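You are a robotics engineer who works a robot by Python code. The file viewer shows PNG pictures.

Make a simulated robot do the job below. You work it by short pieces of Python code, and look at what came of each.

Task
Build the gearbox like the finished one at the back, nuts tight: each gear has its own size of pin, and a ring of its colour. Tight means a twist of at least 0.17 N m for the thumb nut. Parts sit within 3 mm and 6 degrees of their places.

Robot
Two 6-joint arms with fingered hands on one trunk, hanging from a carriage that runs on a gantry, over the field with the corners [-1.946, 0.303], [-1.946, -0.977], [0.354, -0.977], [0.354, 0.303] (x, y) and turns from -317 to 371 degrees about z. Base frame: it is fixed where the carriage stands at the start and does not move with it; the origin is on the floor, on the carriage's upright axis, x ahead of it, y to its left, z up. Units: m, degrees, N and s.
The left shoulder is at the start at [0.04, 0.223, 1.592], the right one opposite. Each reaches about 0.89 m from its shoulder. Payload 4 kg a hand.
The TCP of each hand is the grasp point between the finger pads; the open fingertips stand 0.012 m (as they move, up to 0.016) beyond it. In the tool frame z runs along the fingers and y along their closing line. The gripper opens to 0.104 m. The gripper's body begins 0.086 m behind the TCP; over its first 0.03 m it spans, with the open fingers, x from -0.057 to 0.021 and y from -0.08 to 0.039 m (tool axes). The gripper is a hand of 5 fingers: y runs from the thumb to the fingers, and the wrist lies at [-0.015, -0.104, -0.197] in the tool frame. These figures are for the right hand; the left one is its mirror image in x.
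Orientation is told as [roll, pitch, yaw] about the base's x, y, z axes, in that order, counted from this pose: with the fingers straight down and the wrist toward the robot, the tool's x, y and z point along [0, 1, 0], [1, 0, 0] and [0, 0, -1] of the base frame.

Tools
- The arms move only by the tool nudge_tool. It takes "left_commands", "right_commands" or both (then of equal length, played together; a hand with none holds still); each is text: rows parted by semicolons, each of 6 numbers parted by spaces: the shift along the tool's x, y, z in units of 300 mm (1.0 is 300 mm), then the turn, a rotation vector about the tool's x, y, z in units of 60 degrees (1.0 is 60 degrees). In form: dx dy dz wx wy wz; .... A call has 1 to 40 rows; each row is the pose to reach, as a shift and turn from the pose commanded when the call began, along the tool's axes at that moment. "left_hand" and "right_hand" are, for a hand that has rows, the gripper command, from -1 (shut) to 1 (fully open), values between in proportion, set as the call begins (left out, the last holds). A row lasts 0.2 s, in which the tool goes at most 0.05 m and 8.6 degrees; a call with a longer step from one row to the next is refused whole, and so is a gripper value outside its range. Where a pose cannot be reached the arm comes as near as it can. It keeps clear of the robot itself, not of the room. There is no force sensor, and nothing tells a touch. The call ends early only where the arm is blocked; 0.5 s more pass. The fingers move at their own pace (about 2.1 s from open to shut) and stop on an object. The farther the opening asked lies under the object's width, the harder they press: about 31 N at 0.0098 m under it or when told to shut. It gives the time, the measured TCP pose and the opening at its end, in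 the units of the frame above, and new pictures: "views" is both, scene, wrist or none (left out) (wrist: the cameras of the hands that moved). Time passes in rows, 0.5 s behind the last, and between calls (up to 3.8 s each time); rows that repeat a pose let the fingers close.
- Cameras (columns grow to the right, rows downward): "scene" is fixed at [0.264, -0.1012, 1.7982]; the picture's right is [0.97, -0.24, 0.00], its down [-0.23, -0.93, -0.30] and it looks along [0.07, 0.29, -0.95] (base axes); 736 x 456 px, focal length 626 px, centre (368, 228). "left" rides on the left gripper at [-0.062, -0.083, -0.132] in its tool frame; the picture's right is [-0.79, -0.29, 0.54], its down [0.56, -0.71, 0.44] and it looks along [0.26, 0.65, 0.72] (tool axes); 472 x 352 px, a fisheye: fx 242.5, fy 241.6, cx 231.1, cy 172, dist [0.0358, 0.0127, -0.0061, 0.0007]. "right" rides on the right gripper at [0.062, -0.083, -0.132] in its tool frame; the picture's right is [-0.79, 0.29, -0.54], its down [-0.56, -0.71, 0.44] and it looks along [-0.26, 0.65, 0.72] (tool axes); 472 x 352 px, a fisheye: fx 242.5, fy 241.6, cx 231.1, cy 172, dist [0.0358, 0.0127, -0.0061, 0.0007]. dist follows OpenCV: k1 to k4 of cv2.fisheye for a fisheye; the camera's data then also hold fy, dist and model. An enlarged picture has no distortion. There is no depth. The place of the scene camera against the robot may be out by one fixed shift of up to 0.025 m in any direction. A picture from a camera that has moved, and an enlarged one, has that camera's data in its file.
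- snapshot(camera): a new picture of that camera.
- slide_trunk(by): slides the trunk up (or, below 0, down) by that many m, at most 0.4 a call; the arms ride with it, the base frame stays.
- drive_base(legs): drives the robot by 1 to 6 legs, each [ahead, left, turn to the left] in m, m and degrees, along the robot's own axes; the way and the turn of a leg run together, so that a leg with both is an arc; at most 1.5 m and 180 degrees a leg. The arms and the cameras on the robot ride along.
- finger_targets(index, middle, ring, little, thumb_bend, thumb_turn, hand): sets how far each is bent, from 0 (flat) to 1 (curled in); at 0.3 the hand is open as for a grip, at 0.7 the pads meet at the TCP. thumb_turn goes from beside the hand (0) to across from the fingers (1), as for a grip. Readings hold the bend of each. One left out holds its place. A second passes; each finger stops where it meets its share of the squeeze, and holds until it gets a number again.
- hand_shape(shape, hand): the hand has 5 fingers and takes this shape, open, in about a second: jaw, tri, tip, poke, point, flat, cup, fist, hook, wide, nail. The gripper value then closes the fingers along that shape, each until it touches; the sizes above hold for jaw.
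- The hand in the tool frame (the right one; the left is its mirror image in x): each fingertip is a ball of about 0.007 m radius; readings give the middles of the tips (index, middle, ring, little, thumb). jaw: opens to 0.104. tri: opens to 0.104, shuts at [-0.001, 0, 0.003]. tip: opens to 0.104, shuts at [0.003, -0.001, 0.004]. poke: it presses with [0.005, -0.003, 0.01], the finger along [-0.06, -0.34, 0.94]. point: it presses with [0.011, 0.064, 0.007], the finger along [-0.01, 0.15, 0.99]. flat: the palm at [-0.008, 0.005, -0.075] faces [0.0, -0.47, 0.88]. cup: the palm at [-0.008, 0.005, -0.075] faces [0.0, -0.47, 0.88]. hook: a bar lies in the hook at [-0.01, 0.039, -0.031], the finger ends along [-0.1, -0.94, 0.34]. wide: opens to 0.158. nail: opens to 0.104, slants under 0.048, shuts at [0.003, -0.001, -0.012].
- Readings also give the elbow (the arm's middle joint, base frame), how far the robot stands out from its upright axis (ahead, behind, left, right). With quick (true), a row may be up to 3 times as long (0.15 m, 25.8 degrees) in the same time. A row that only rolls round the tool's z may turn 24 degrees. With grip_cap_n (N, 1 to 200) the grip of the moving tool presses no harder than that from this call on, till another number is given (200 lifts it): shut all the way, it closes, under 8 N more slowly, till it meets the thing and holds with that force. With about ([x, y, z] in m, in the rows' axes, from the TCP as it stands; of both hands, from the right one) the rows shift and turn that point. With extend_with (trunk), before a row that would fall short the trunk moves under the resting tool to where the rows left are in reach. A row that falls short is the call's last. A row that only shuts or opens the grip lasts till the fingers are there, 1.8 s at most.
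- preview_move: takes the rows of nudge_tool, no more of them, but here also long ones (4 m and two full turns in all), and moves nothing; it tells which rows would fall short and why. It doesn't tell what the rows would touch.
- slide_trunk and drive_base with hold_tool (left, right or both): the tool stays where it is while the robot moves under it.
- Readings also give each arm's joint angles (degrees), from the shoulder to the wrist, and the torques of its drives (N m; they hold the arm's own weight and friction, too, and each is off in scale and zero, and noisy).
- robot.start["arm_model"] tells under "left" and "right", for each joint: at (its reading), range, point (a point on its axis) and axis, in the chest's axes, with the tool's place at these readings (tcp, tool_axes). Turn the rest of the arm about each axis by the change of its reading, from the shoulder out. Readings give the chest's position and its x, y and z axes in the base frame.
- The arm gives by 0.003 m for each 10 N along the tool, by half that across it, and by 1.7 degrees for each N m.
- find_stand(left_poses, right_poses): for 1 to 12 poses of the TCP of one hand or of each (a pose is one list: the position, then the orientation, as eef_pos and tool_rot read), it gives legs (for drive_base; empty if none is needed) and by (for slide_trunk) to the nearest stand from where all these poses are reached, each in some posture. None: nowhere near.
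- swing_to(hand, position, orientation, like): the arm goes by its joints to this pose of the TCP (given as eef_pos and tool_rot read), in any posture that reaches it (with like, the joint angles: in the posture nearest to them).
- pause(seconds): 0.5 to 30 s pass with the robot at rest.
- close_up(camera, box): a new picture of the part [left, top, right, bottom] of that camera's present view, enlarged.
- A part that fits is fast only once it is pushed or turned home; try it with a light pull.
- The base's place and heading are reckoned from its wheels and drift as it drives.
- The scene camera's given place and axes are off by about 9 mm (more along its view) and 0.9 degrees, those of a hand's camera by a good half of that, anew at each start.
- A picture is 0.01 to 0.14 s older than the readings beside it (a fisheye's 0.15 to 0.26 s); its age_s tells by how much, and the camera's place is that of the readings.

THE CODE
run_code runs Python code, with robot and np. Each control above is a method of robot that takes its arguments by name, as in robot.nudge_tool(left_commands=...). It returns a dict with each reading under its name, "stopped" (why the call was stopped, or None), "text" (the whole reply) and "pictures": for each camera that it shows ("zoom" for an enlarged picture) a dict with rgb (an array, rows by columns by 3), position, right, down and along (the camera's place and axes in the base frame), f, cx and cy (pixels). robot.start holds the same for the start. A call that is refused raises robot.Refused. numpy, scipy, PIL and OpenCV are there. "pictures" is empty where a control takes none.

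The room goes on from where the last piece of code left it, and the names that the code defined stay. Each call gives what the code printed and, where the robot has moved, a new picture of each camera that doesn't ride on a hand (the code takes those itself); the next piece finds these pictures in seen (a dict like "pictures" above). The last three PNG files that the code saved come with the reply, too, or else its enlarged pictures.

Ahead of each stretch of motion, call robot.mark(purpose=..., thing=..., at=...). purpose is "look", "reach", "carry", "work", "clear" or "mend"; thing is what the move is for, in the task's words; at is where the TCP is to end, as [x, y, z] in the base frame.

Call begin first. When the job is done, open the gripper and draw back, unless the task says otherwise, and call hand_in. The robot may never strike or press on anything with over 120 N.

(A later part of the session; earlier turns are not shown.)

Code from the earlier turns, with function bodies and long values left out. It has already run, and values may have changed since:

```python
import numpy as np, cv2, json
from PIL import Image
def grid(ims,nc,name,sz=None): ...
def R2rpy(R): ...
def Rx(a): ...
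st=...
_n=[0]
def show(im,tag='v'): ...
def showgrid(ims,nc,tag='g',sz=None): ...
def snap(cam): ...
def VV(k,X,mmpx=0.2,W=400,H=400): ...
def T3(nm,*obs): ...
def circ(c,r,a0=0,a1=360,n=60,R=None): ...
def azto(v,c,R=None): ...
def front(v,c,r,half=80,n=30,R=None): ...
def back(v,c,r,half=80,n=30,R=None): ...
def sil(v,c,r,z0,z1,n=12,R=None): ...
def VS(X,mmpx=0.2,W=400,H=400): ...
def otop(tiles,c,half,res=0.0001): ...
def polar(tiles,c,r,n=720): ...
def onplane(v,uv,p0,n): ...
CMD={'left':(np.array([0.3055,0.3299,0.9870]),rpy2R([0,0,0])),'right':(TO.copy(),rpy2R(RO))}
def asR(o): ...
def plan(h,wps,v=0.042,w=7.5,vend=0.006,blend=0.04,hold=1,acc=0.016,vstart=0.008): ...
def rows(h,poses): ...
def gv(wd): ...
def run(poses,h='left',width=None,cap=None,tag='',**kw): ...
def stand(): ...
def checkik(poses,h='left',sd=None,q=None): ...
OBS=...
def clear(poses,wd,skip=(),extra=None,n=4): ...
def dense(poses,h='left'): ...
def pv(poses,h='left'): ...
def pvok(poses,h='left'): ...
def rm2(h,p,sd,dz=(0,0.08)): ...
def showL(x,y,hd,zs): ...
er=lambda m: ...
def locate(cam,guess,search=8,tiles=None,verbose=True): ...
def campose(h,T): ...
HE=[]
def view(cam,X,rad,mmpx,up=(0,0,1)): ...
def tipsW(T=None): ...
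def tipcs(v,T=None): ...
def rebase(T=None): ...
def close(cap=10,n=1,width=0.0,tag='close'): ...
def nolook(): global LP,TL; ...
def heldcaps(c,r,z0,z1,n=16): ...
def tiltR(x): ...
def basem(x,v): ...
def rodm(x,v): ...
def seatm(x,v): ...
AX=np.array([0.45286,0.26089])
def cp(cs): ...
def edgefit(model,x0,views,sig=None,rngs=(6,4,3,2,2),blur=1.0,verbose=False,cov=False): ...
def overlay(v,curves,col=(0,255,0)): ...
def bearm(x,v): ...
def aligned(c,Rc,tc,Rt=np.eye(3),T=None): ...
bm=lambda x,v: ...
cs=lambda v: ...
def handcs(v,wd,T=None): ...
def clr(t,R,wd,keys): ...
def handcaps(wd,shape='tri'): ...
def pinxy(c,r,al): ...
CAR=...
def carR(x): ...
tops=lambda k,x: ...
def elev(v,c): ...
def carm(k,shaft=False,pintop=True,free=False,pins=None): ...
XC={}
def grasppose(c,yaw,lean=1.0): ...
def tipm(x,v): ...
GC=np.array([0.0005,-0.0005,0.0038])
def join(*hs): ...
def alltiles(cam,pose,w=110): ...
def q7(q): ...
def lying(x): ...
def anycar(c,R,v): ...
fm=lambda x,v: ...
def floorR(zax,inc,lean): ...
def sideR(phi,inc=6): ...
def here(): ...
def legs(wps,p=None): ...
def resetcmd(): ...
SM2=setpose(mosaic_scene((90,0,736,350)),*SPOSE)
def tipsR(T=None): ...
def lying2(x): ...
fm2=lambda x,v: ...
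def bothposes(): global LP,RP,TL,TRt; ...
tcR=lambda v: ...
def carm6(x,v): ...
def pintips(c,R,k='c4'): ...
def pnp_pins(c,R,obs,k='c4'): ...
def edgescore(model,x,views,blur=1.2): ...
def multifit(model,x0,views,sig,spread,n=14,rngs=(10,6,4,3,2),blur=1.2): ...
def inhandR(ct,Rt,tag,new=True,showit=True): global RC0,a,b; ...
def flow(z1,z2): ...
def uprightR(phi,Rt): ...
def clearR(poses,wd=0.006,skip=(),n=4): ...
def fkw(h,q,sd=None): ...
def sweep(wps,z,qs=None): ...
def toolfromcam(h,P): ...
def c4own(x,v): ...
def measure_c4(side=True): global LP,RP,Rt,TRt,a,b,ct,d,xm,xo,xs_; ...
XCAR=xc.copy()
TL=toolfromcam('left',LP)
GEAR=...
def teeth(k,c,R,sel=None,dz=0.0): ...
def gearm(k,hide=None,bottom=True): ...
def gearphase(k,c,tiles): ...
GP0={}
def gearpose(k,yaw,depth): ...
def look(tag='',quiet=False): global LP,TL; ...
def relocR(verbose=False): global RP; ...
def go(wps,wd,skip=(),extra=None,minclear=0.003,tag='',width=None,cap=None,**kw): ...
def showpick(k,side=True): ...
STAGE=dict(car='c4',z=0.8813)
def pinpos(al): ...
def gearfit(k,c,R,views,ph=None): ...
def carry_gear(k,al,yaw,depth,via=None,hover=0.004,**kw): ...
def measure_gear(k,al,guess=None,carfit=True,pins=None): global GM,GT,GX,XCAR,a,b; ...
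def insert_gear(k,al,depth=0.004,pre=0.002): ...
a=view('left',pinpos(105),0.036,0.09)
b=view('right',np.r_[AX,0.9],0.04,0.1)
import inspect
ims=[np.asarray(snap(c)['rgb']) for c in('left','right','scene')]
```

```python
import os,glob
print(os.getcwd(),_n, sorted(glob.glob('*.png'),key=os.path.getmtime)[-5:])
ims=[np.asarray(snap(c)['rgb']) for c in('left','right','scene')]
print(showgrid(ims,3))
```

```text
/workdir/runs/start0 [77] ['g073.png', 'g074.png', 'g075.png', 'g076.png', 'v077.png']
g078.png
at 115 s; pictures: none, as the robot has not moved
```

View /workdir/runs/start0/g078.png

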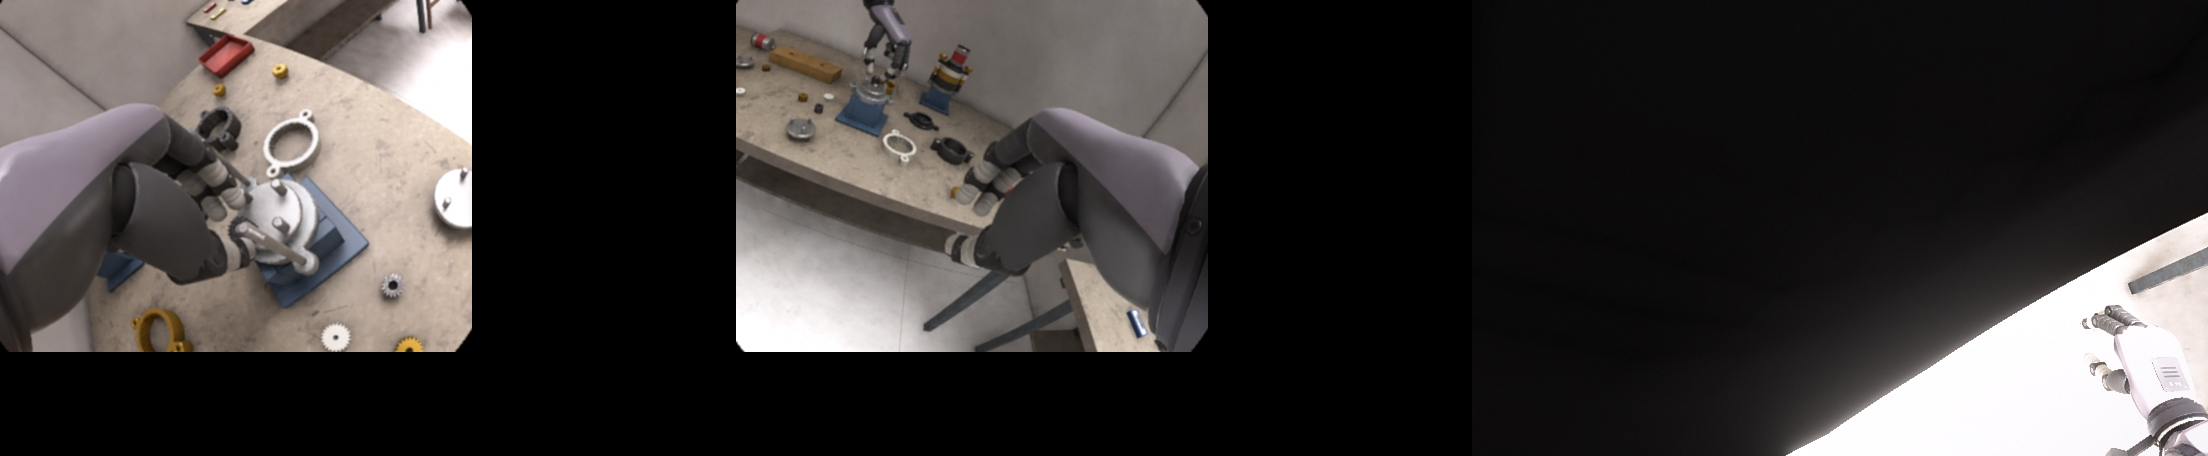

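View /workdir/runs/start0/v077.png

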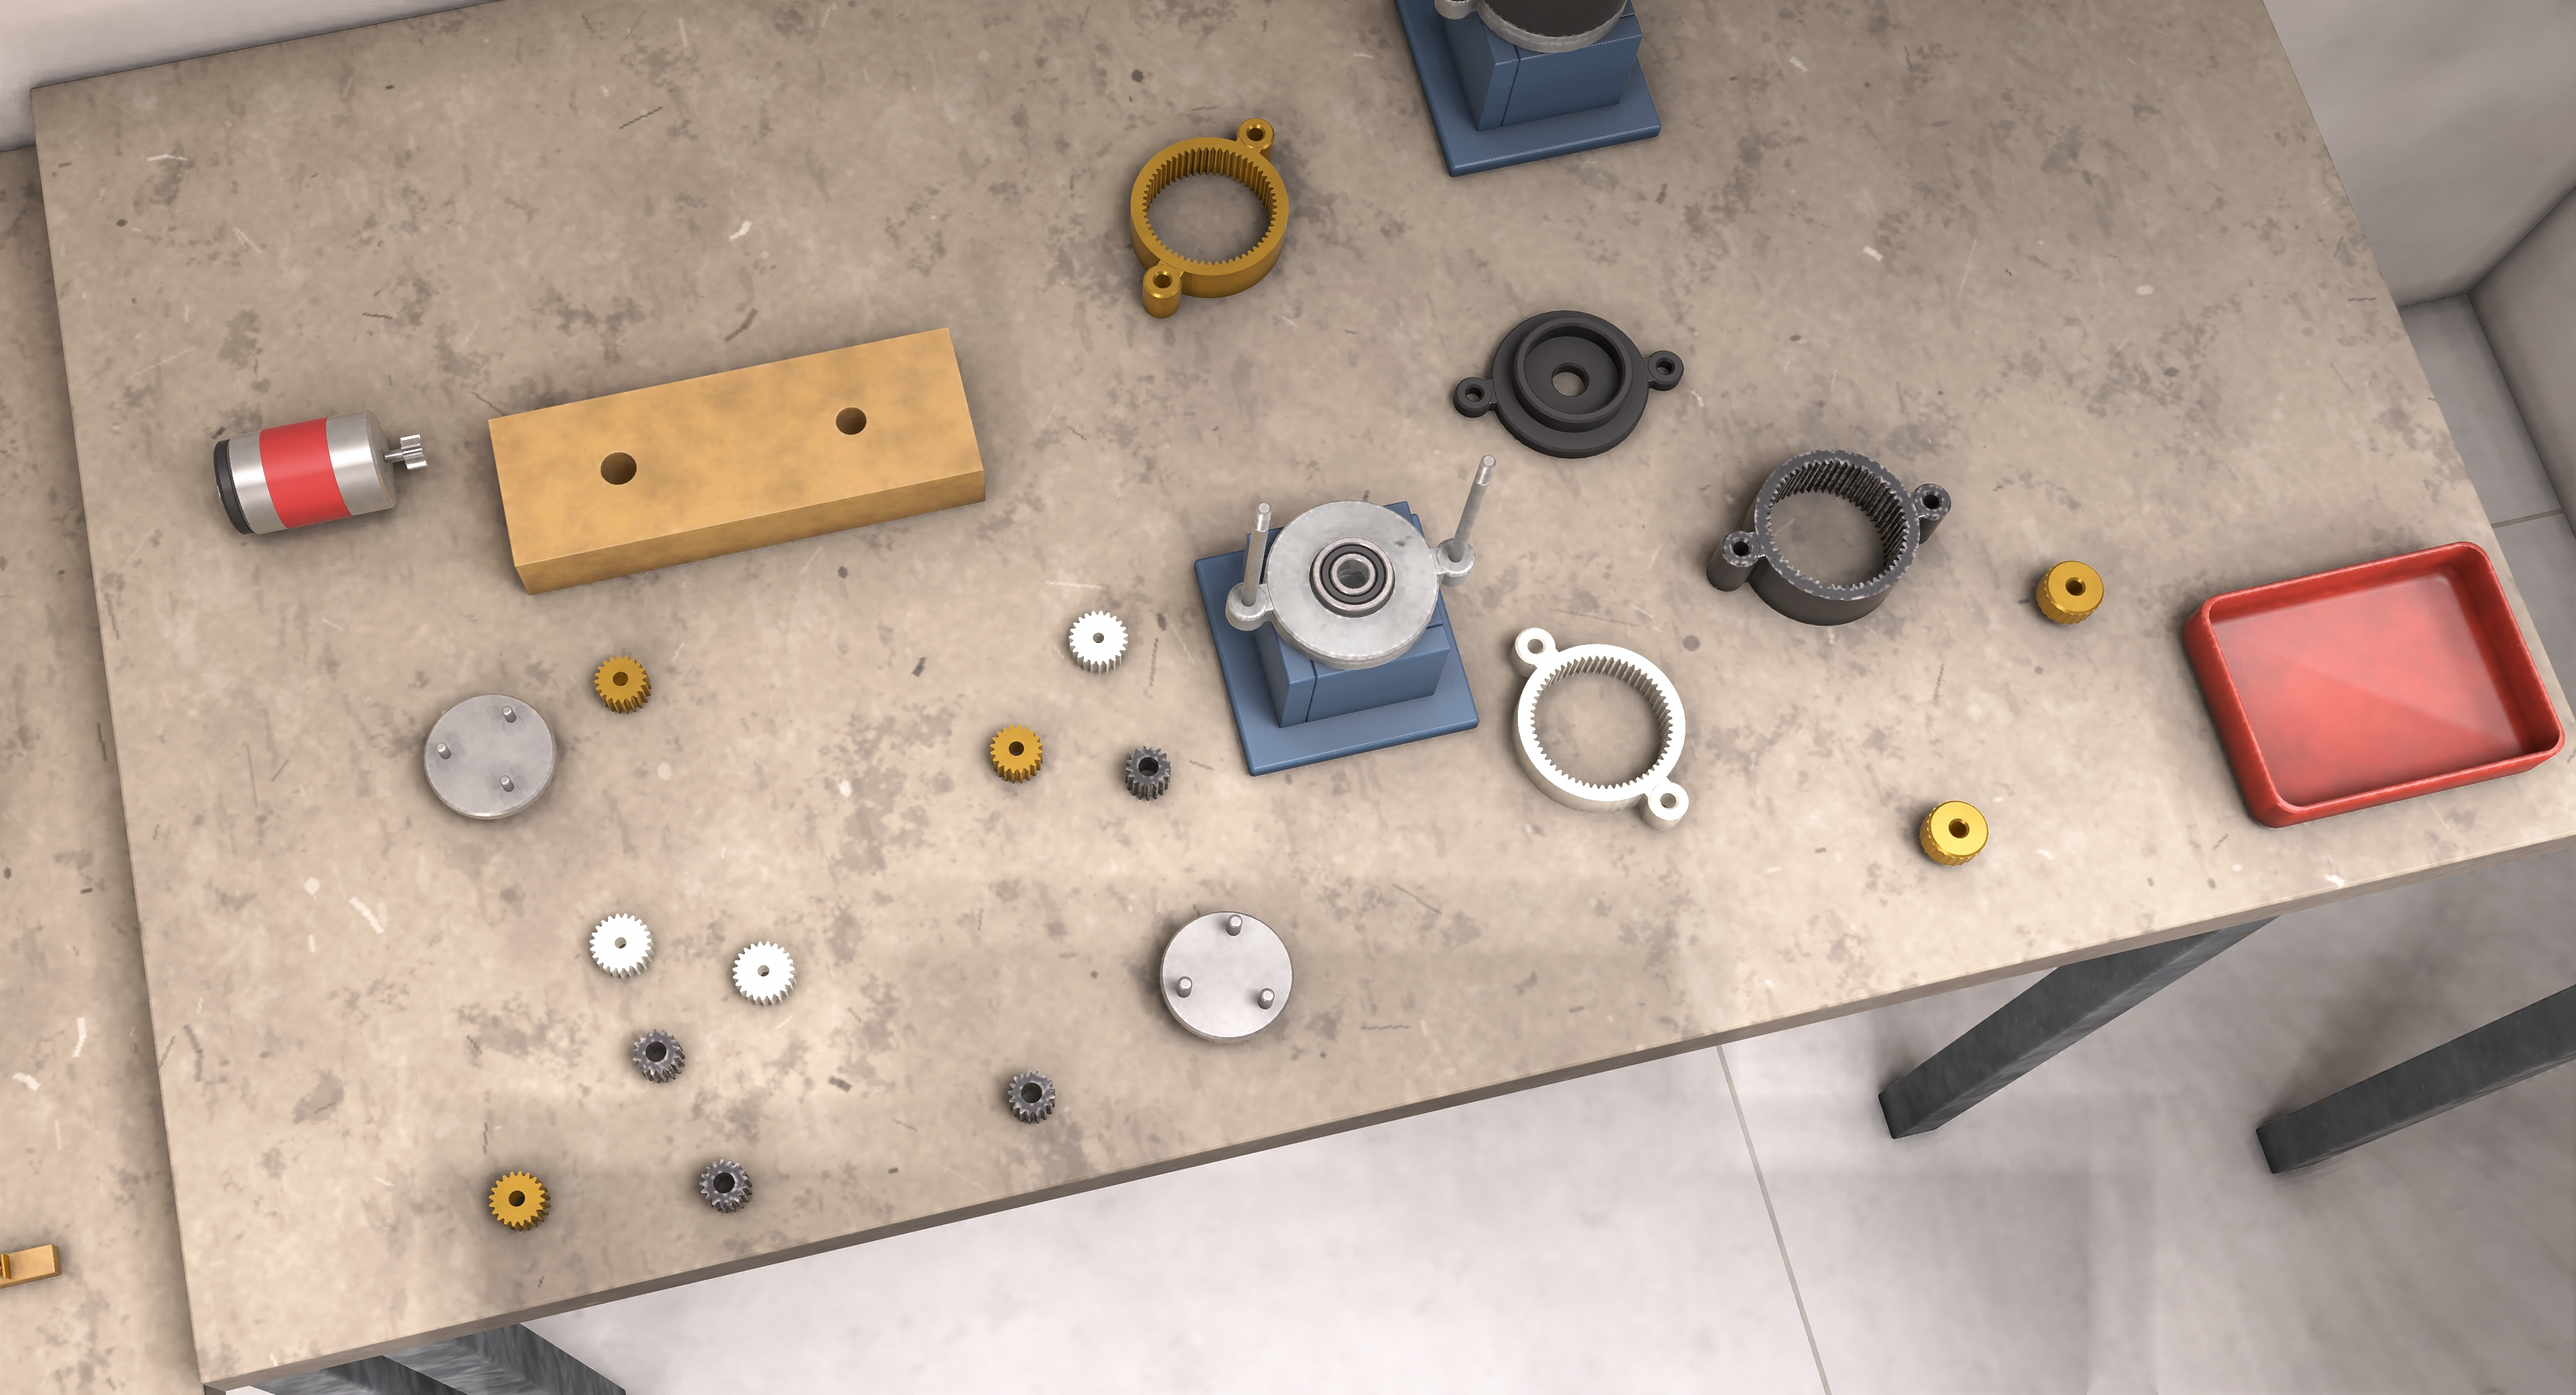

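```python
p=pinpos(105);OBS['g105']=(p[0],p[1],0.0095,0.8976)
def reach_gear(k,yaw,depth=0.004,wd=0.032,zup=0.978,via=None,dry=False,skip=(),stop=0.006):
    g,Rg=gearpose(k,yaw,depth);p0,R0=CMD['left']
    w=[(np.r_[p0[:2],zup+0.008],R0)]+(via or [])+[(np.r_[g[:2]+(p0[:2]-g[:2])*0.05,g[2]+0.075],Rg),(g+[0,0,stop],Rg)]
    kw=dict(blend=[0.02]+[0.045]*(len(w)-2))
    if dry:
        ps=plan('left',w,**kw);checkik(ps);clear(dense(ps),wd,skip=(k,)+tuple(skip),n=6);print(len(ps),pv(ps[:40]));return
    robot.mark(purpose='reach',thing={'b':'black','y':'yellow','w':'white'}[k[0]]+' gear',at=list(g))
    go(w,wd,skip=(k,)+tuple(skip),width=wd,tag='reach '+k,**kw)
reach_gear('b4',-70,dry=True)
reach_gear('b4',-70,dry=True,wd=0.026)
```

```text
ik: err 0.0000 margin 23.4 maxstep 10.2 min|j6| 45 end [-39.   8. 104.  51. -58. -92.]
clear: rodR 8.3(middle), g105 8.7(middle), rodL 9.6(thumb), carrier 17.5(middle), b3 18.5(thumb), bearing 23.9(index)
16 every row is in reach
ik: err 0.0000 margin 23.4 maxstep 10.2 min|j6| 45 end [-39.   8. 104.  51. -58. -92.]
clear: g105 6.4(middle), rodR 8.7(middle), rodL 9.5(thumb), carrier 17.3(middle), b3 20.7(thumb), bearing 23.8(index)
16 every row is in reach
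at 115 s; pictures: scene
```

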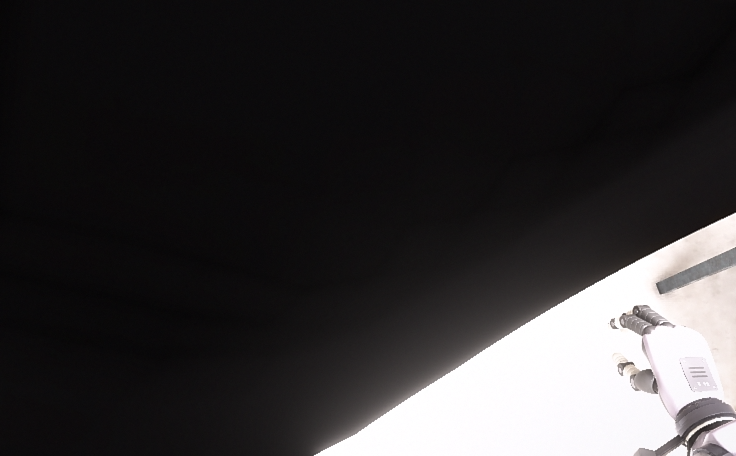

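```python
reach_gear('b4',-70)
look('b4 pre');showpick('b4');print(_n)
```

```text
ik: err 0.0000 margin 23.4 maxstep 10.2 min|j6| 45 end [-39.   8. 104.  51. -58. -92.]
clear: rodR 8.3(middle), g105 8.7(middle), rodL 9.6(thumb), carrier 17.5(middle)
reach b4 rows 16 cmd [0.1574 0.0877 0.8223] [  0.  -2. -70.] read-cmd [1.  1.6 0.2] [ 0.2  -0.25 -0.09] w 0.0305 chest z 1.4981 t 118.2
loc left 6 tiles 74 pts med 0.059 d [ 0.8  -0.98 -1.48] [-0.006 -0.03  -0.034] sd [0.11 0.18 0.04]
  tool(vis)-cmd [ 1.4  -0.09 -1.91] [ 0.15 -0.22 -0.14] vis-read [ 0.4 -1.7 -2.2]
no side view
[79]
at 118 s; pictures: scene, g079.png
```

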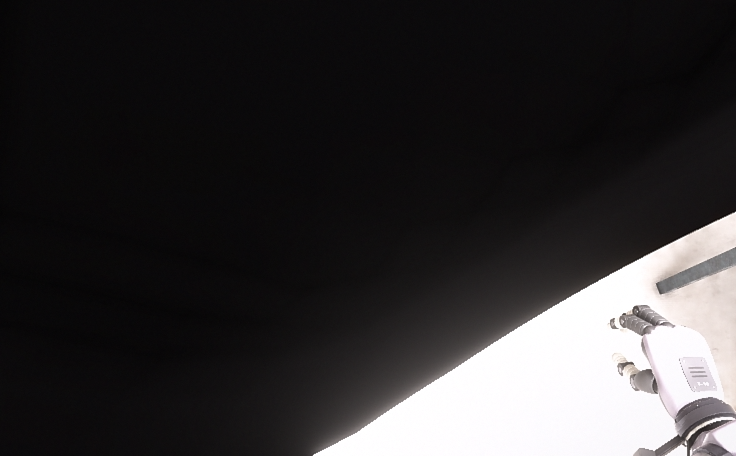

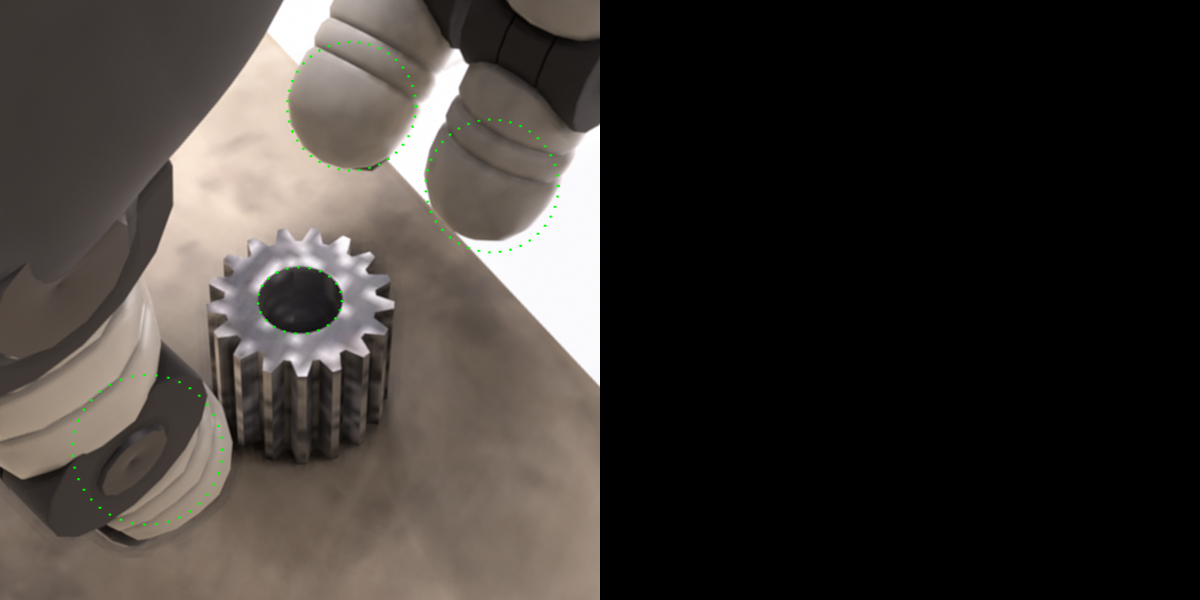

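```python
def grab_gear(k,yaw,depth=0.004,wpre=0.026,cap=6):
    g,Rg=gearpose(k,yaw,depth);rebase()
    run(plan('left',[(g,Rg)],hold=0),width=wpre,tag='down')
    close(cap,n=4);OBS.pop(k,None)
grab_gear('b4',-70)
look('b4 held');showpick('b4')
```

```text
down rows 1 cmd [0.1574 0.0877 0.8163] [  0.  -2. -70.] read-cmd [-0.4  2.2  2.5] [ 0.06  0.13 -0.1 ] w 0.0259 chest z 1.4981 t 119.1
close rows 4 cmd [0.1574 0.0877 0.8163] [  0.  -2. -70.] read-cmd [-0.1  2.3  2.4] [ 0.06  0.13 -0.1 ] w 0.0096 chest z 1.4981 t 120.9
  tips [-0.0072, 0.0119, 0.0034] [0.01, 0.0116, 0.0026] [-0.0002, -0.0116, 0.0024]
loc left 7 tiles 75 pts med 0.063 d [-0.33 -0.6  -0.61] [ 0.045  0.09  -0.008] sd [0.09 0.16 0.04]
  tool(vis)-cmd [-0.81  0.99 -0.22] [ 0.11  0.17 -0.16] vis-read [-0.7 -1.3 -2.7]
no side view
at 121 s; pictures: scene, g080.png
```

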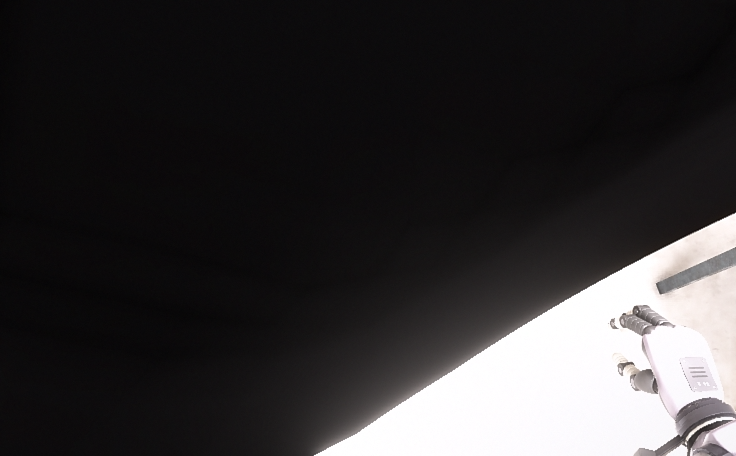

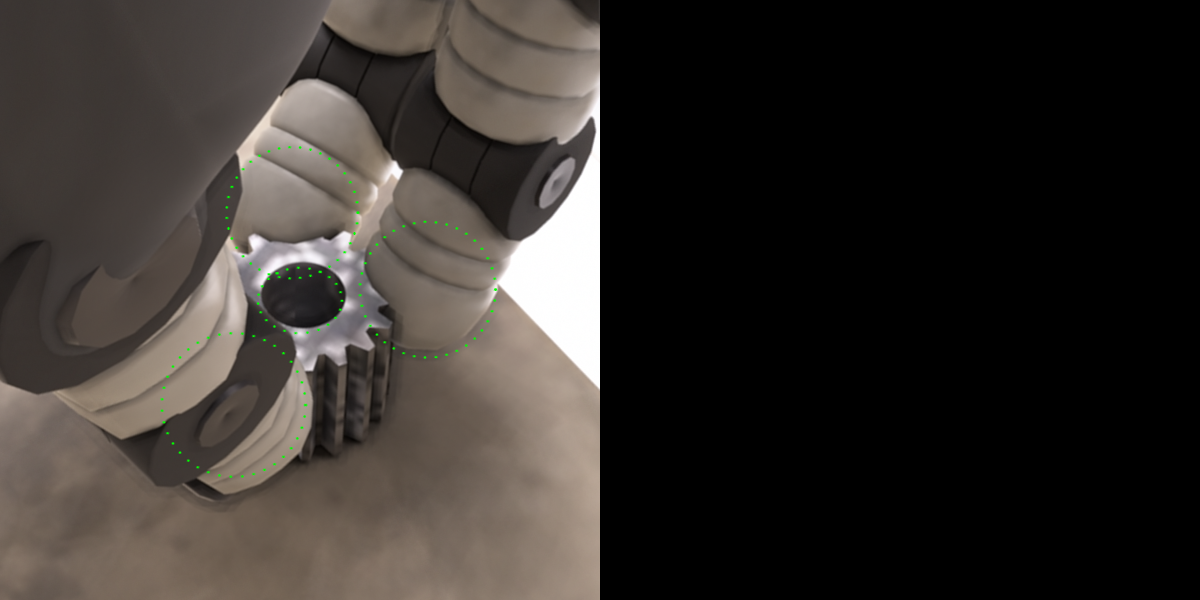

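```python
c=GP0['b4'][:3]/1e3;GT=(TL[1].T@(c-TL[0]),TL[1].T);print(GT[0]*1e3)
carry_gear('b4',285,-97,0.004)
measure_gear('b4',285,pins=[0,2,3])
```

```text
[ 0.9218  0.8477 -0.3809]
ik: err 0.0000 margin 13.4 maxstep 9.3 min|j6| 59 end [  17.   22.   67.   58.  -97. -106.]
clear: rodR 15.8(ring), g105 18.1(thumb), carrier 20.5(held), b3 25.0(thumb)
carry b4 rows 17 cmd [0.4581 0.2401 0.917 ] [  0.  -2. -97.] read-cmd [-1.1  2.   1.2] [-0.07  0.21 -0.01] w 0.01 chest z 1.4981 t 124.7
loc left 11 tiles 494 pts med 0.075 d [-1.08  0.41 -0.28] [-0.046  0.109 -0.002] sd [0.02 0.03 0.02]
  tool(vis)-cmd [-1.8   1.47 -0.01] [-0.11  0.28 -0.01] vis-read [-0.7 -0.5 -1.2]
  side cam moved [-0.2  0.2 -0.1]
multifit score 9.11 [456.19 241.54 919.56]
multifit score 6.59 [456.29 241.39 919.37   3.07   1.28  17.26]
fit [453.6  260.62 881.58   0.32  -0.44  14.12] sd [0.01 0.01 0.01 0.03 0.04 0.04] rms 0.58 used [0.61, 0.81]
gear top in tool [ 0.   0.3 -2.3] tilt [3.1 1.3]  BORE BOTTOM - PIN TIP [-2.55  1.6   6.19]
at 125 s; pictures: scene, g081.png
```

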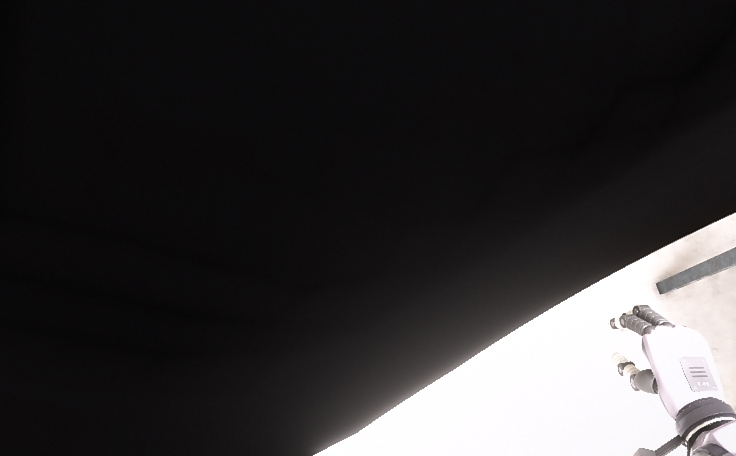

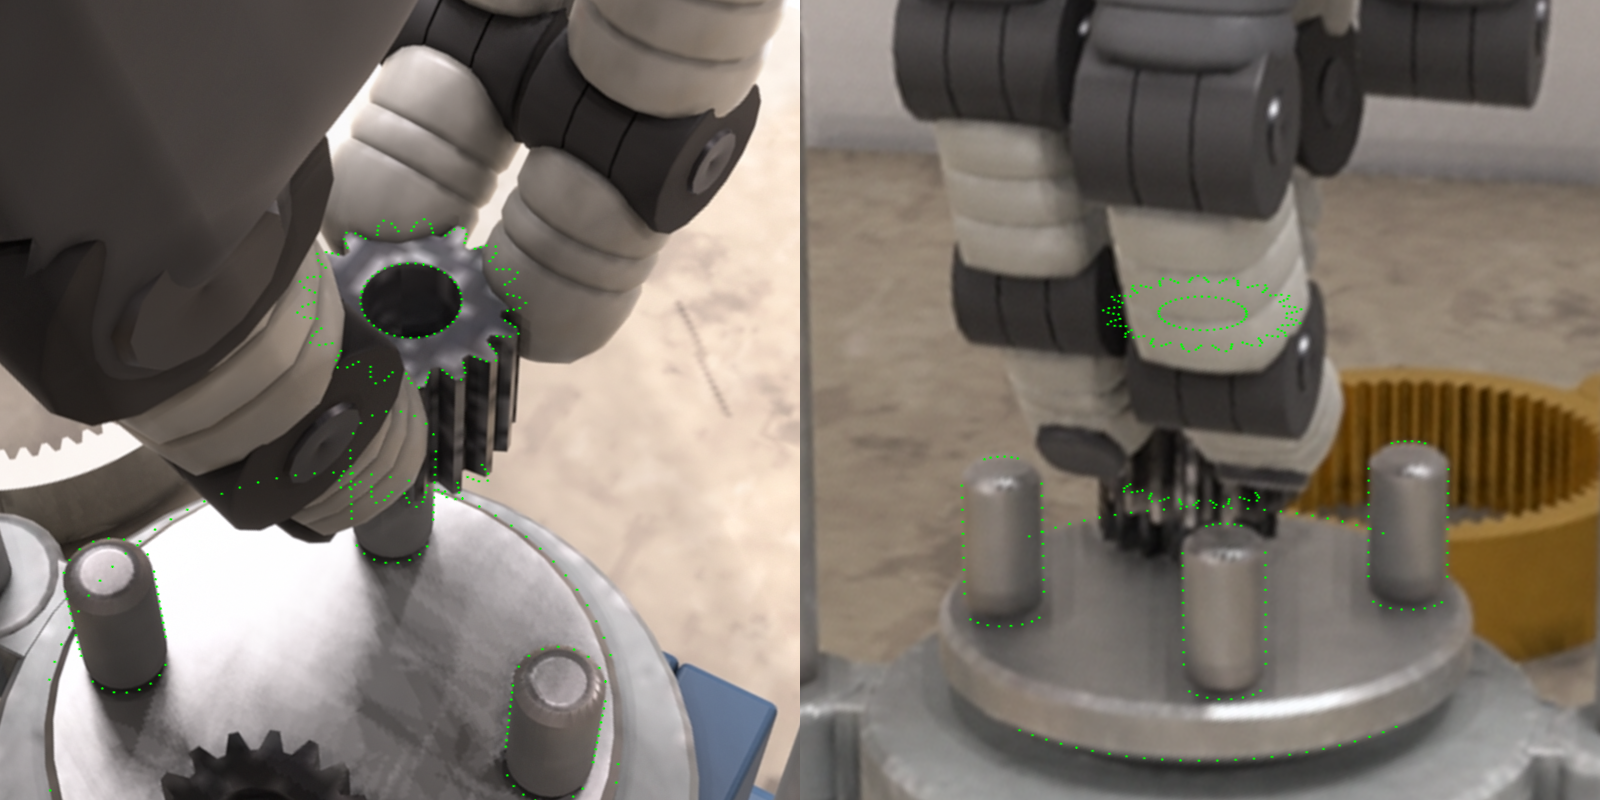

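```python
Xg=GX[:3]/1e3
a=view('left',Xg-[0,0,0.010],0.016,0.04);b=view('right',Xg-[0,0,0.018],0.016,0.04)
def gam(v,g=0.6): return (255*(np.asarray(v).astype(float)/255)**g)
showgrid([gam(a['rgb']),gam(b['rgb']),gam(overlay(a,GM(GX,a))),gam(overlay(b,GM(GX,b)))],2)
```

```text
at 125 s; pictures: g082.png
```

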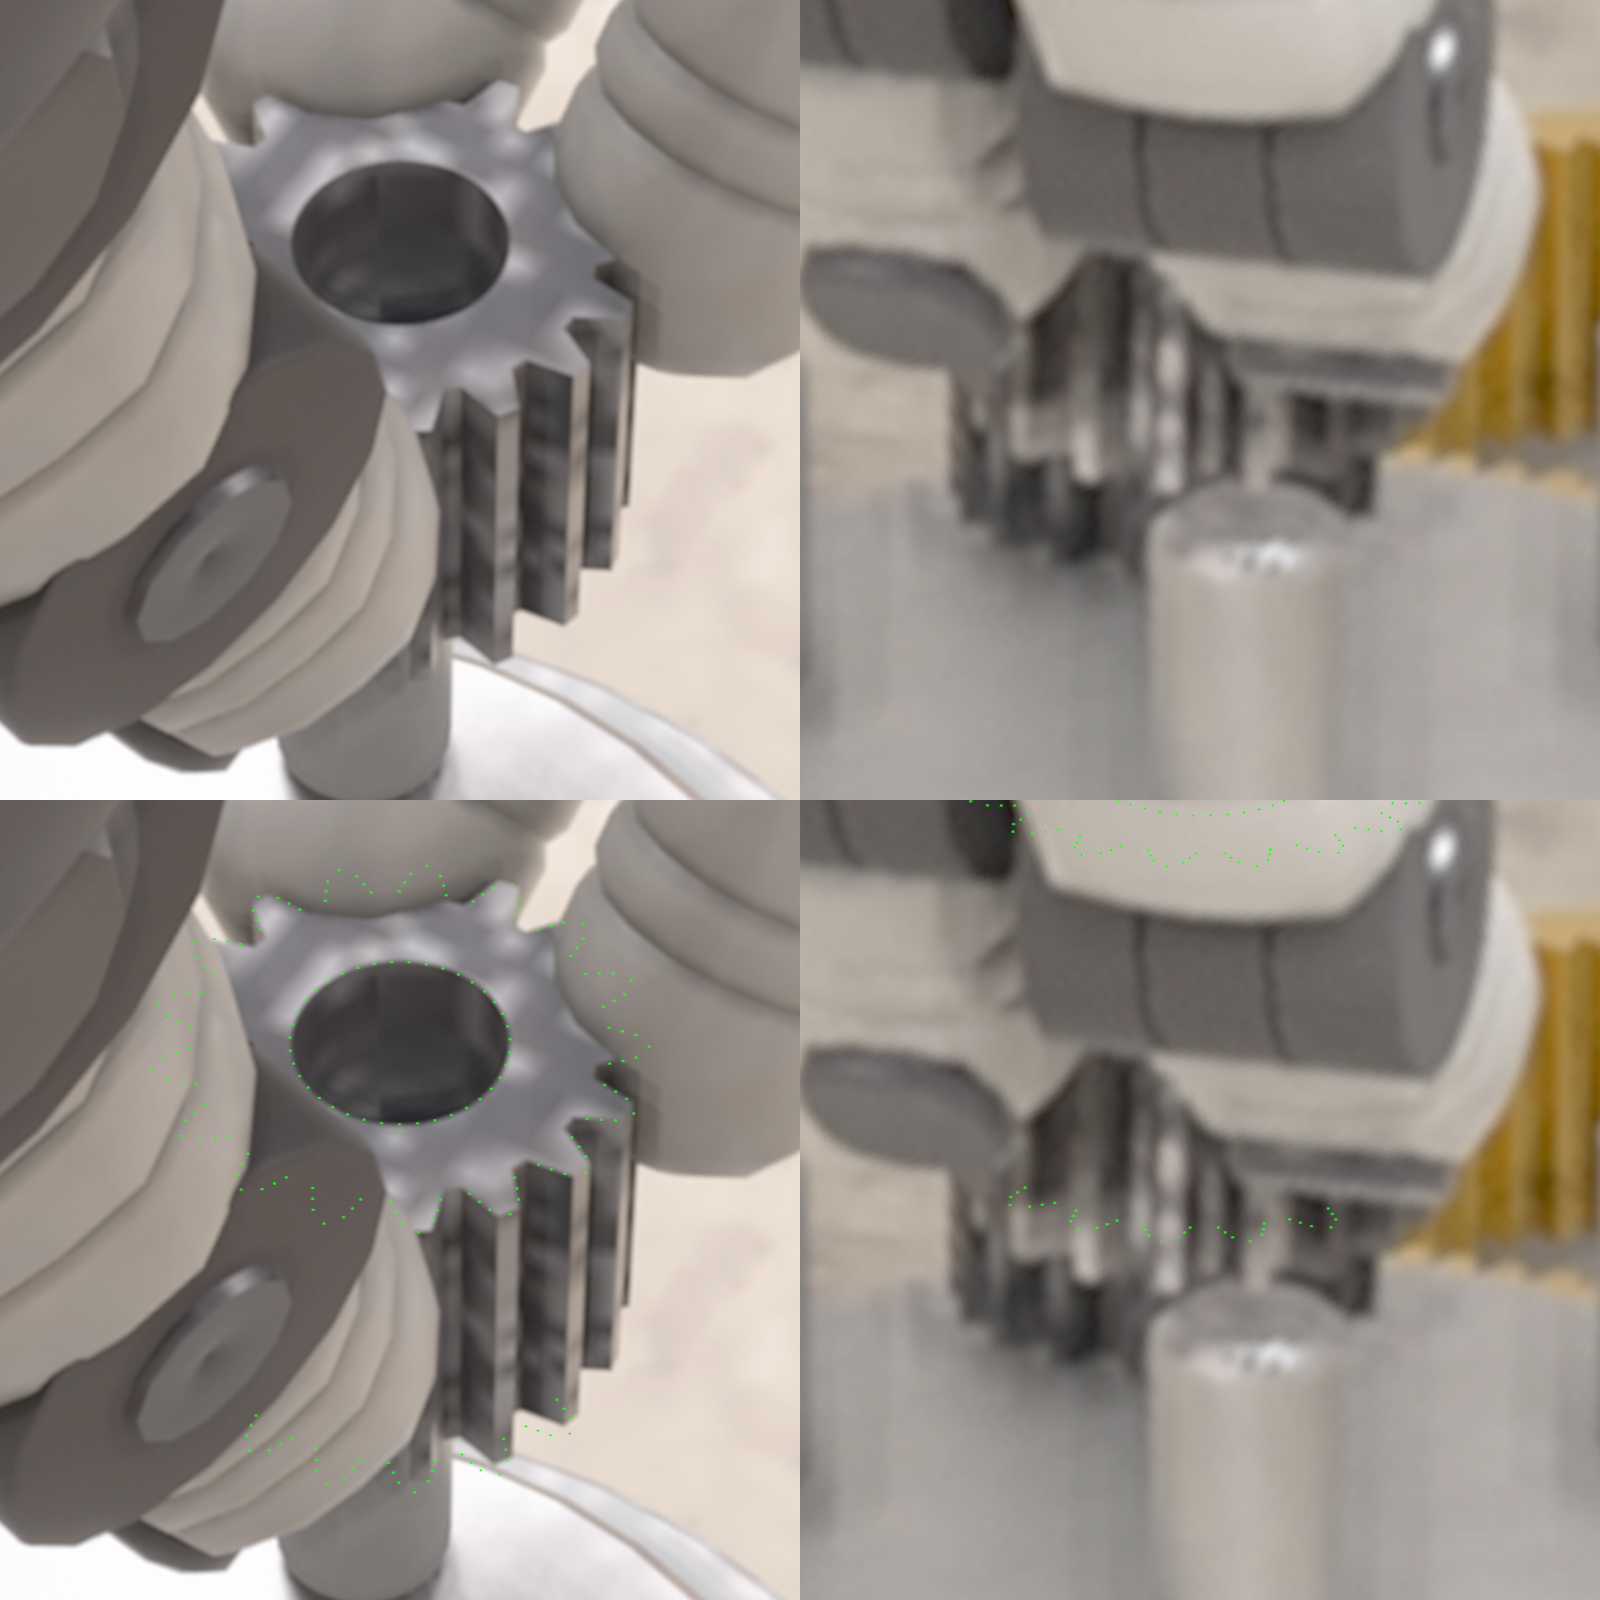

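```python
def gearm2(k,ph,side=(-40,40)):
    g=GEAR[k];N=g['N'];cache={}
    def m(x,v):
        c=x[:3]/1e3;R=carR(x);left=elev(v,c)>40
        if id(v) not in cache: cache[id(v)]=(azto(v,c)-ph)/360*N
        j=cache[id(v)];rg=lambda a0,a1:range(int(round(j+a0/360*N)),int(round(j+a1/360*N))+1)
        if left: return [(circ(c,g['rb']/1e3,n=40,R=R),1)]+teeth(k,c,R,rg(8,65))+teeth(k,c,R,rg(140,150))+teeth(k,c,R,rg(215,225))+teeth(k,c,R,rg(25,65),-g['h'])
        return teeth(k,c,R,rg(*side),-g['h']) if side else [circ(c,1e-5,n=3)]
    return m
def gearfit2(k,GT0,views,side=(-40,40),sz=0.5):
    g=GEAR[k];c=TL[0]+TL[1]@GT0[0];R=TL[1]@GT0[1];tv=np.degrees([-R[1,2],R[0,2]])
    mb=lambda x,v:[(circ(np.r_[x/1e3,c[2]],g['rb']/1e3,n=40,R=R),1)]
    x=multifit(mb,c[:2]*1e3,views[:1],[2.5,2.5],[0.8,0.8],n=12,rngs=(14,8,4,2));x=np.r_[x,c[2]*1e3]
    phs=np.linspace(0,360/g['N'],24,endpoint=False);sc=[edgescore(gearm2(k,p),np.r_[x,tv,p],views[:1]) for p in phs];ph=phs[np.argmax(sc)]
    m=gearm2(k,ph,side)
    x=multifit(m,np.r_[x,tv,ph],views if side else views[:1],[1.5,1.5,sz,4,4,5],[0.03,0.03,0.03,1.5,1.5,0.4],n=10,rngs=(8,5,3,2))
    return x,m
GT0=(np.array([0.92,0.85,-0.38])/1e3,(asR(0)@Rx(-2.0)).T)
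print(R2rpy(TL[1]),(TL[1]@GT0[1]).round(3))
GT0=(GT0[0],HE[-2]['tl'][1].T);print((TL[1]@GT0[1]).round(3))
x1,m1=gearfit2('b',GT0,[a,b],side=None);x2,m2=gearfit2('b',GT0,[a,b],side=(-70,10))
showgrid([gam(overlay(v,m2(x2,v))) for v in(a,b)],2)
for x in(x1,x2): print((x[:3]/1e3-tiltR(x[3:5])[:,2]*0.016-pinpos(285))*1e3)
```

```text
[ -0.2676  -2.1417 -97.0002] [[-0.122  0.993  0.005]
 [-0.993 -0.122  0.002]
 [ 0.002 -0.005  1.   ]]
[[ 0.892  0.452  0.003]
 [-0.452  0.892  0.005]
 [-0.001 -0.006  1.   ]]
multifit score 8.00 [457.04 240.01]
multifit score 7.10 [457.08 239.92 917.3    1.14   1.74  17.42]
multifit score 8.00 [457.04 240.01]
multifit score 10.94 [456.94 240.18 917.66   1.3    1.88  17.3 ]
[-1.8902 -0.4077  4.097 ]
[-2.0687 -0.1078  4.4614]
at 125 s; pictures: g083.png
```

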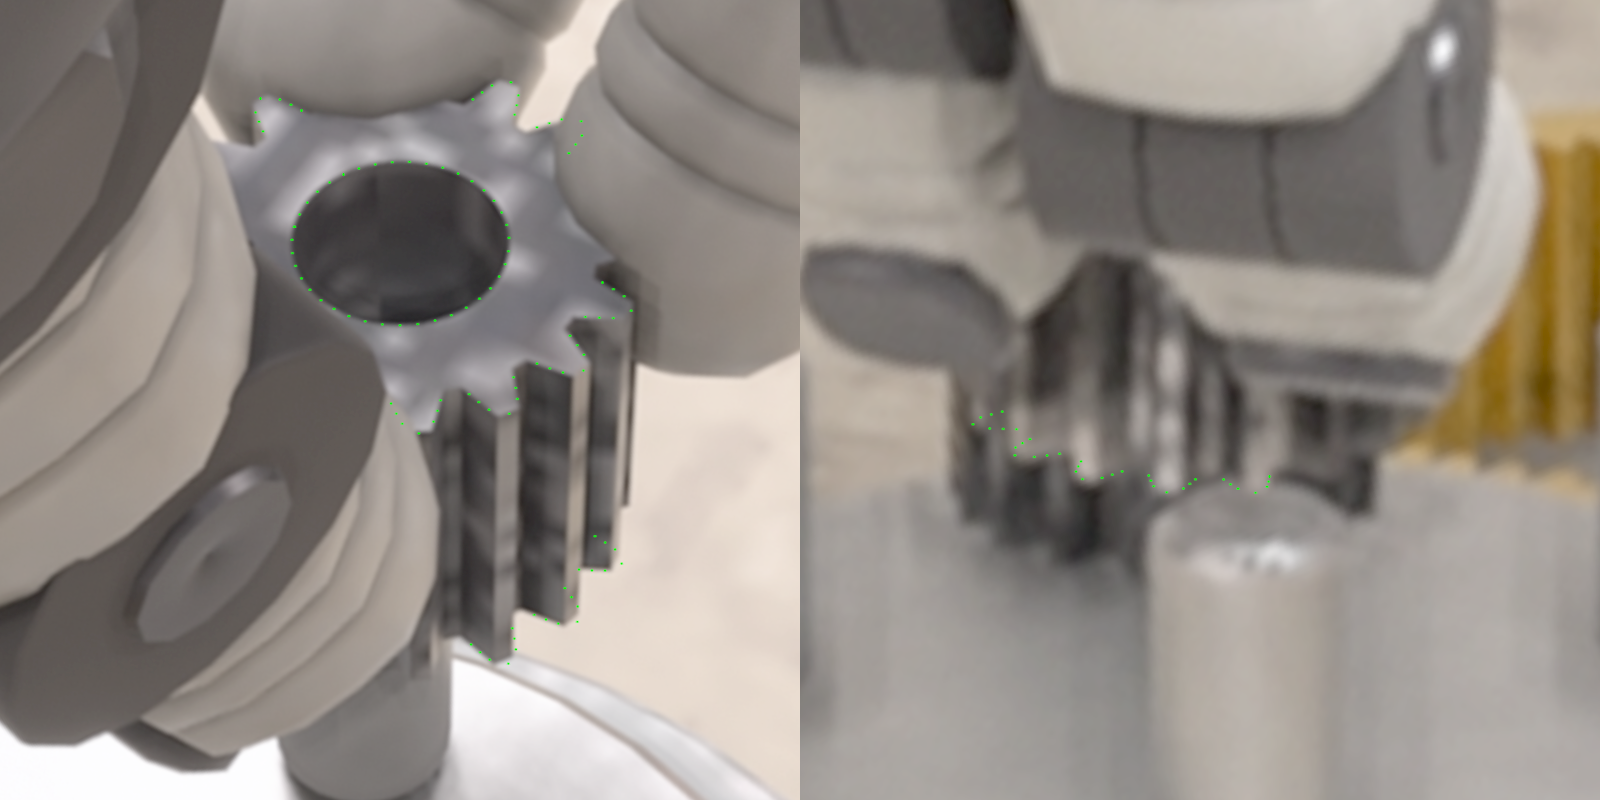

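```python
def measure_gear(k,al,carfit=True,pins=None,side=(-50,40),sz=0.5):
    global XCAR,GX,GT,a,b,GM
    look(k);relocR();g=GEAR[k[0]];c=TL[0]+TL[1]@GT[0];p=pinpos(al)
    Xv=(c+p)/2;a=view('left',Xv-[0,0,0.004],0.036,0.07);b=view('right',np.r_[AX,Xv[2]-0.004],0.04,0.078)
    GX,GM=gearfit2(k[0],GT,[a,b],side=side,sz=sz);c=GX[:3]/1e3;R=tiltR(GX[3:5]);GT=(TL[1].T@(c-TL[0]),TL[1].T@R)
    cm=carm(STAGE['car'],pins=pins)
    if carfit: XCAR=edgefit(cm,XCAR,[a,b],sig=[1,1,.3,.3,.3,2],rngs=(8,5,3,2),verbose=True)
    p=pinpos(al);bot=c-R[:,2]*g['h']/1e3
    print('gear top in tool',(GT[0]*1e3).round(1),'tilt',GX[3:5].round(1),' BORE BOTTOM - PIN TIP',((bot-p)*1e3).round(2))
    showgrid([gam(overlay(v,GM(GX,v)+cm(XCAR,v)),0.75) for v in(a,b)],2)
GX=x2;GT=(TL[1].T@(GX[:3]/1e3-TL[0]),TL[1].T@tiltR(GX[3:5]))
insert_gear('b4',285,depth=0.004)
measure_gear('b4',285,pins=[0,2,3],side=(-70,10))
```

```text
insert b4 rows 5 cmd [0.4578 0.242  0.9085] [  1.8  -3.2 -97.1] read-cmd [1.7 0.1 2.1] [ 0.2   0.03 -0.01] w 0.0092 chest z 1.4981 t 126.0
loc left 11 tiles 465 pts med 0.071 d [-0.03 -0.66  0.21] [0.033 0.058 0.031] sd [0.02 0.03 0.02]
  tool(vis)-cmd [ 0.73 -0.11  1.06] [0.15 0.03 0.  ] vis-read [-0.9 -0.2 -1. ]
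  side cam moved [0.1 0.  0.1]
multifit score 7.61 [459.4 240.6]
multifit score 10.93 [459.4  240.64 910.29  -0.28   1.37  16.  ]
fit [453.53 260.86 881.77   1.13   0.31  14.11] sd [0.01 0.01 0.01 0.03 0.04 0.03] rms 0.66 used [0.61, 0.71]
gear top in tool [ 1.   1.2 -0.6] tilt [-0.3  1.4]  BORE BOTTOM - PIN TIP [ 0.41 -0.11 -2.75]
at 126 s; pictures: scene
```

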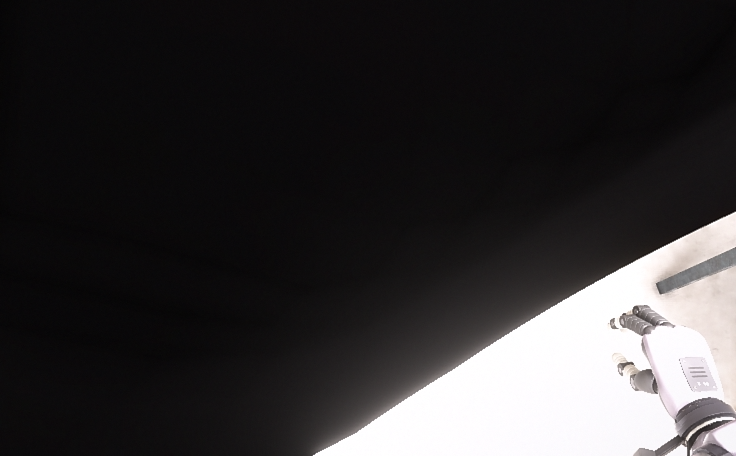

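View /workdir/runs/start0/g084.png

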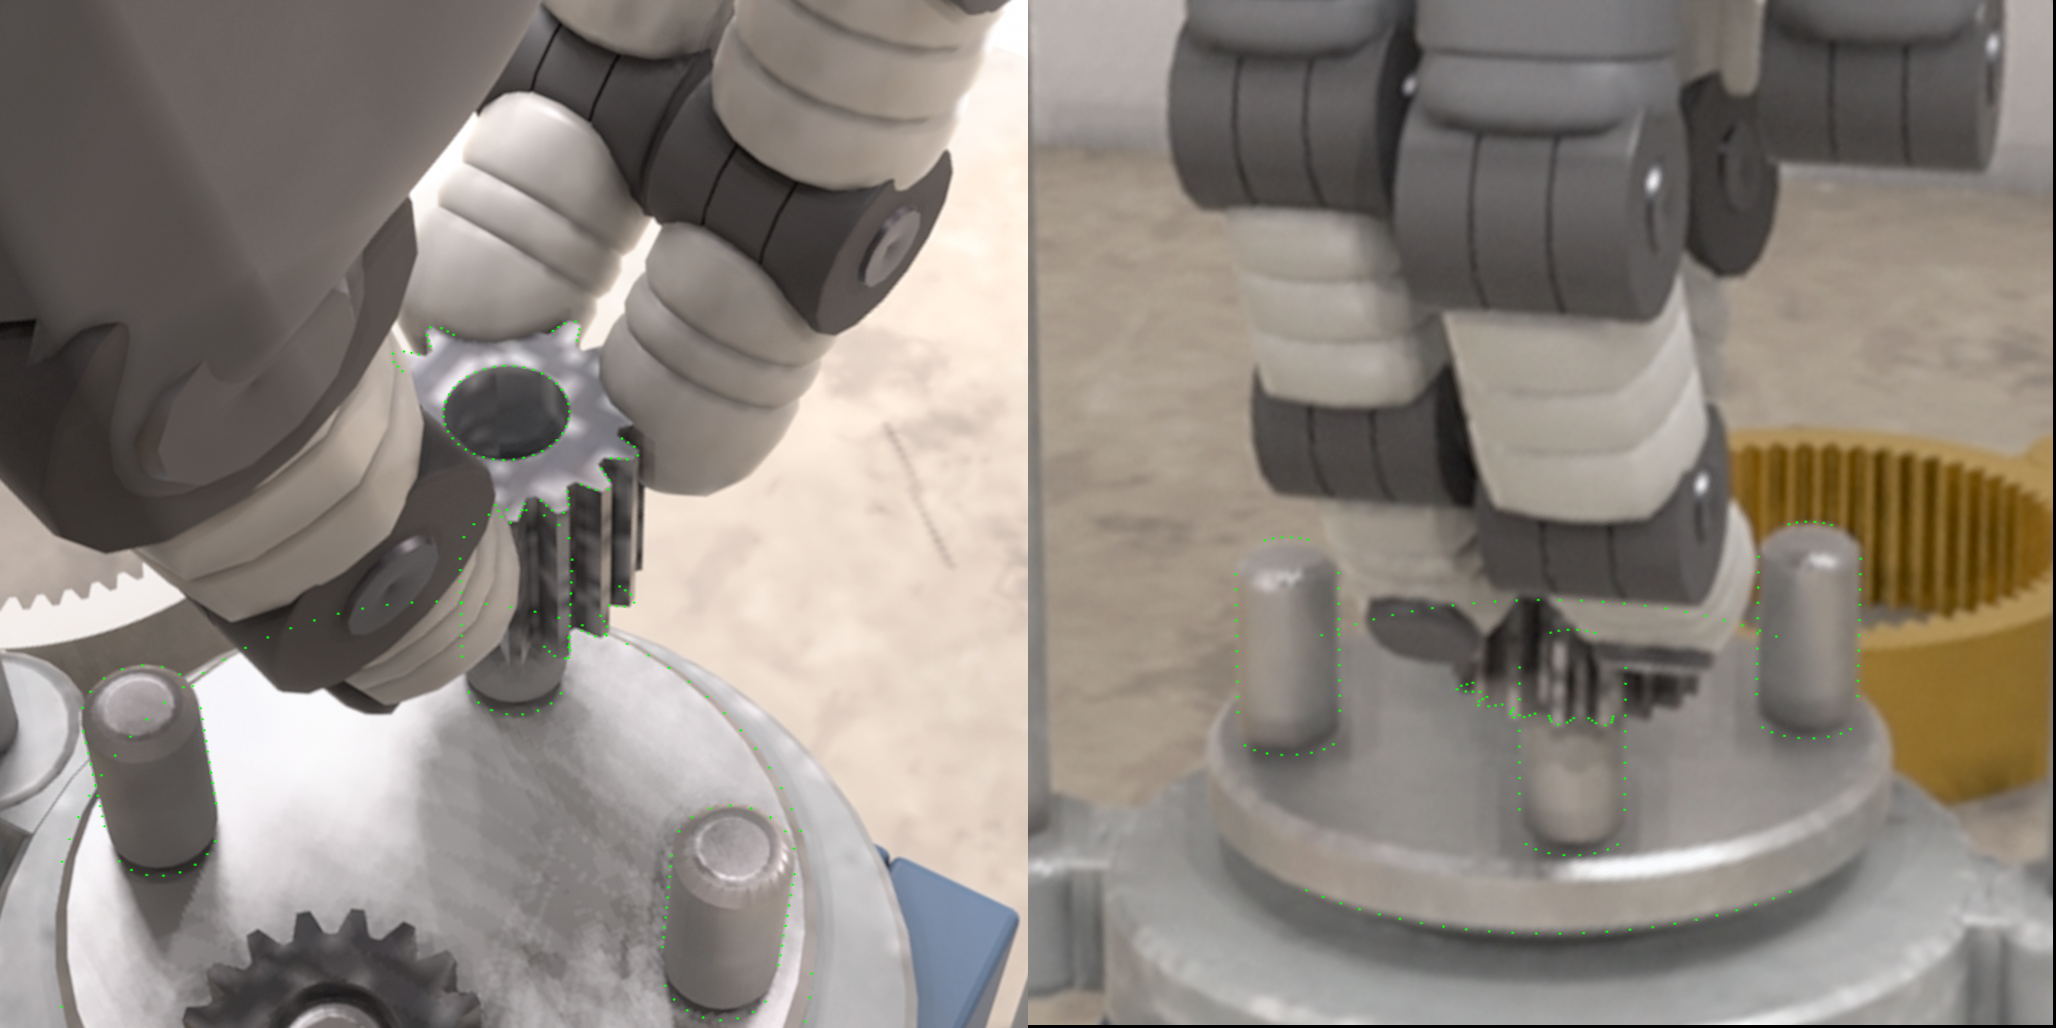

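```python
def showgrid(ims,nc,tag='g',sz=None):
    _n[0]+=1; nm='%s%03d.png'%(tag,_n[0]); grid(ims,nc,nm,sz);im=Image.open(nm)
    if max(im.size)>1800: s=1800/max(im.size);im.resize((int(im.size[0]*s),int(im.size[1]*s)),Image.LANCZOS).save(nm)
    return nm
def release_gear(k,al,dz=0.004,wd=0.020,n=4):
    t,R=CMD['left'];robot.mark(purpose='clear',thing={'b':'black','y':'yellow','w':'white'}[k[0]]+' gear',at=list(t-[0,0,dz]))
    run([(t-[0,0,dz*min(1,(i+1)/2)],R) for i in range(n)],width=wd,tag='release')
    p=pinpos(al);g=GEAR[k[0]];top=np.r_[p[:2],XCAR[2]/1e3+g['h']/1e3];OBS['g%s%d'%(k[0],al)]=(p[0],p[1],g['Ra']/1e3,top[2])
    nolook();a=view('left',top-[0,0,0.006],0.036,0.09);b=view('right',np.r_[AX,top[2]-0.004],0.04,0.1)
    showgrid([gam(overlay(v,[circ(top,g['rb']/1e3,n=20),front(v,top-[0,0,g['h']/1e3],g['Ra']/1e3,n=16)]),0.75) for v in(a,b)],2)
release_gear('b4',285)
```

```text
release rows 4 cmd [0.4578 0.242  0.9045] [  1.8  -3.2 -97.1] read-cmd [-0.2  0.8  1.1] [ 0.19 -0.07 -0.  ] w 0.0183 chest z 1.4981 t 127.3
at 127 s; pictures: scene, g085.png
```

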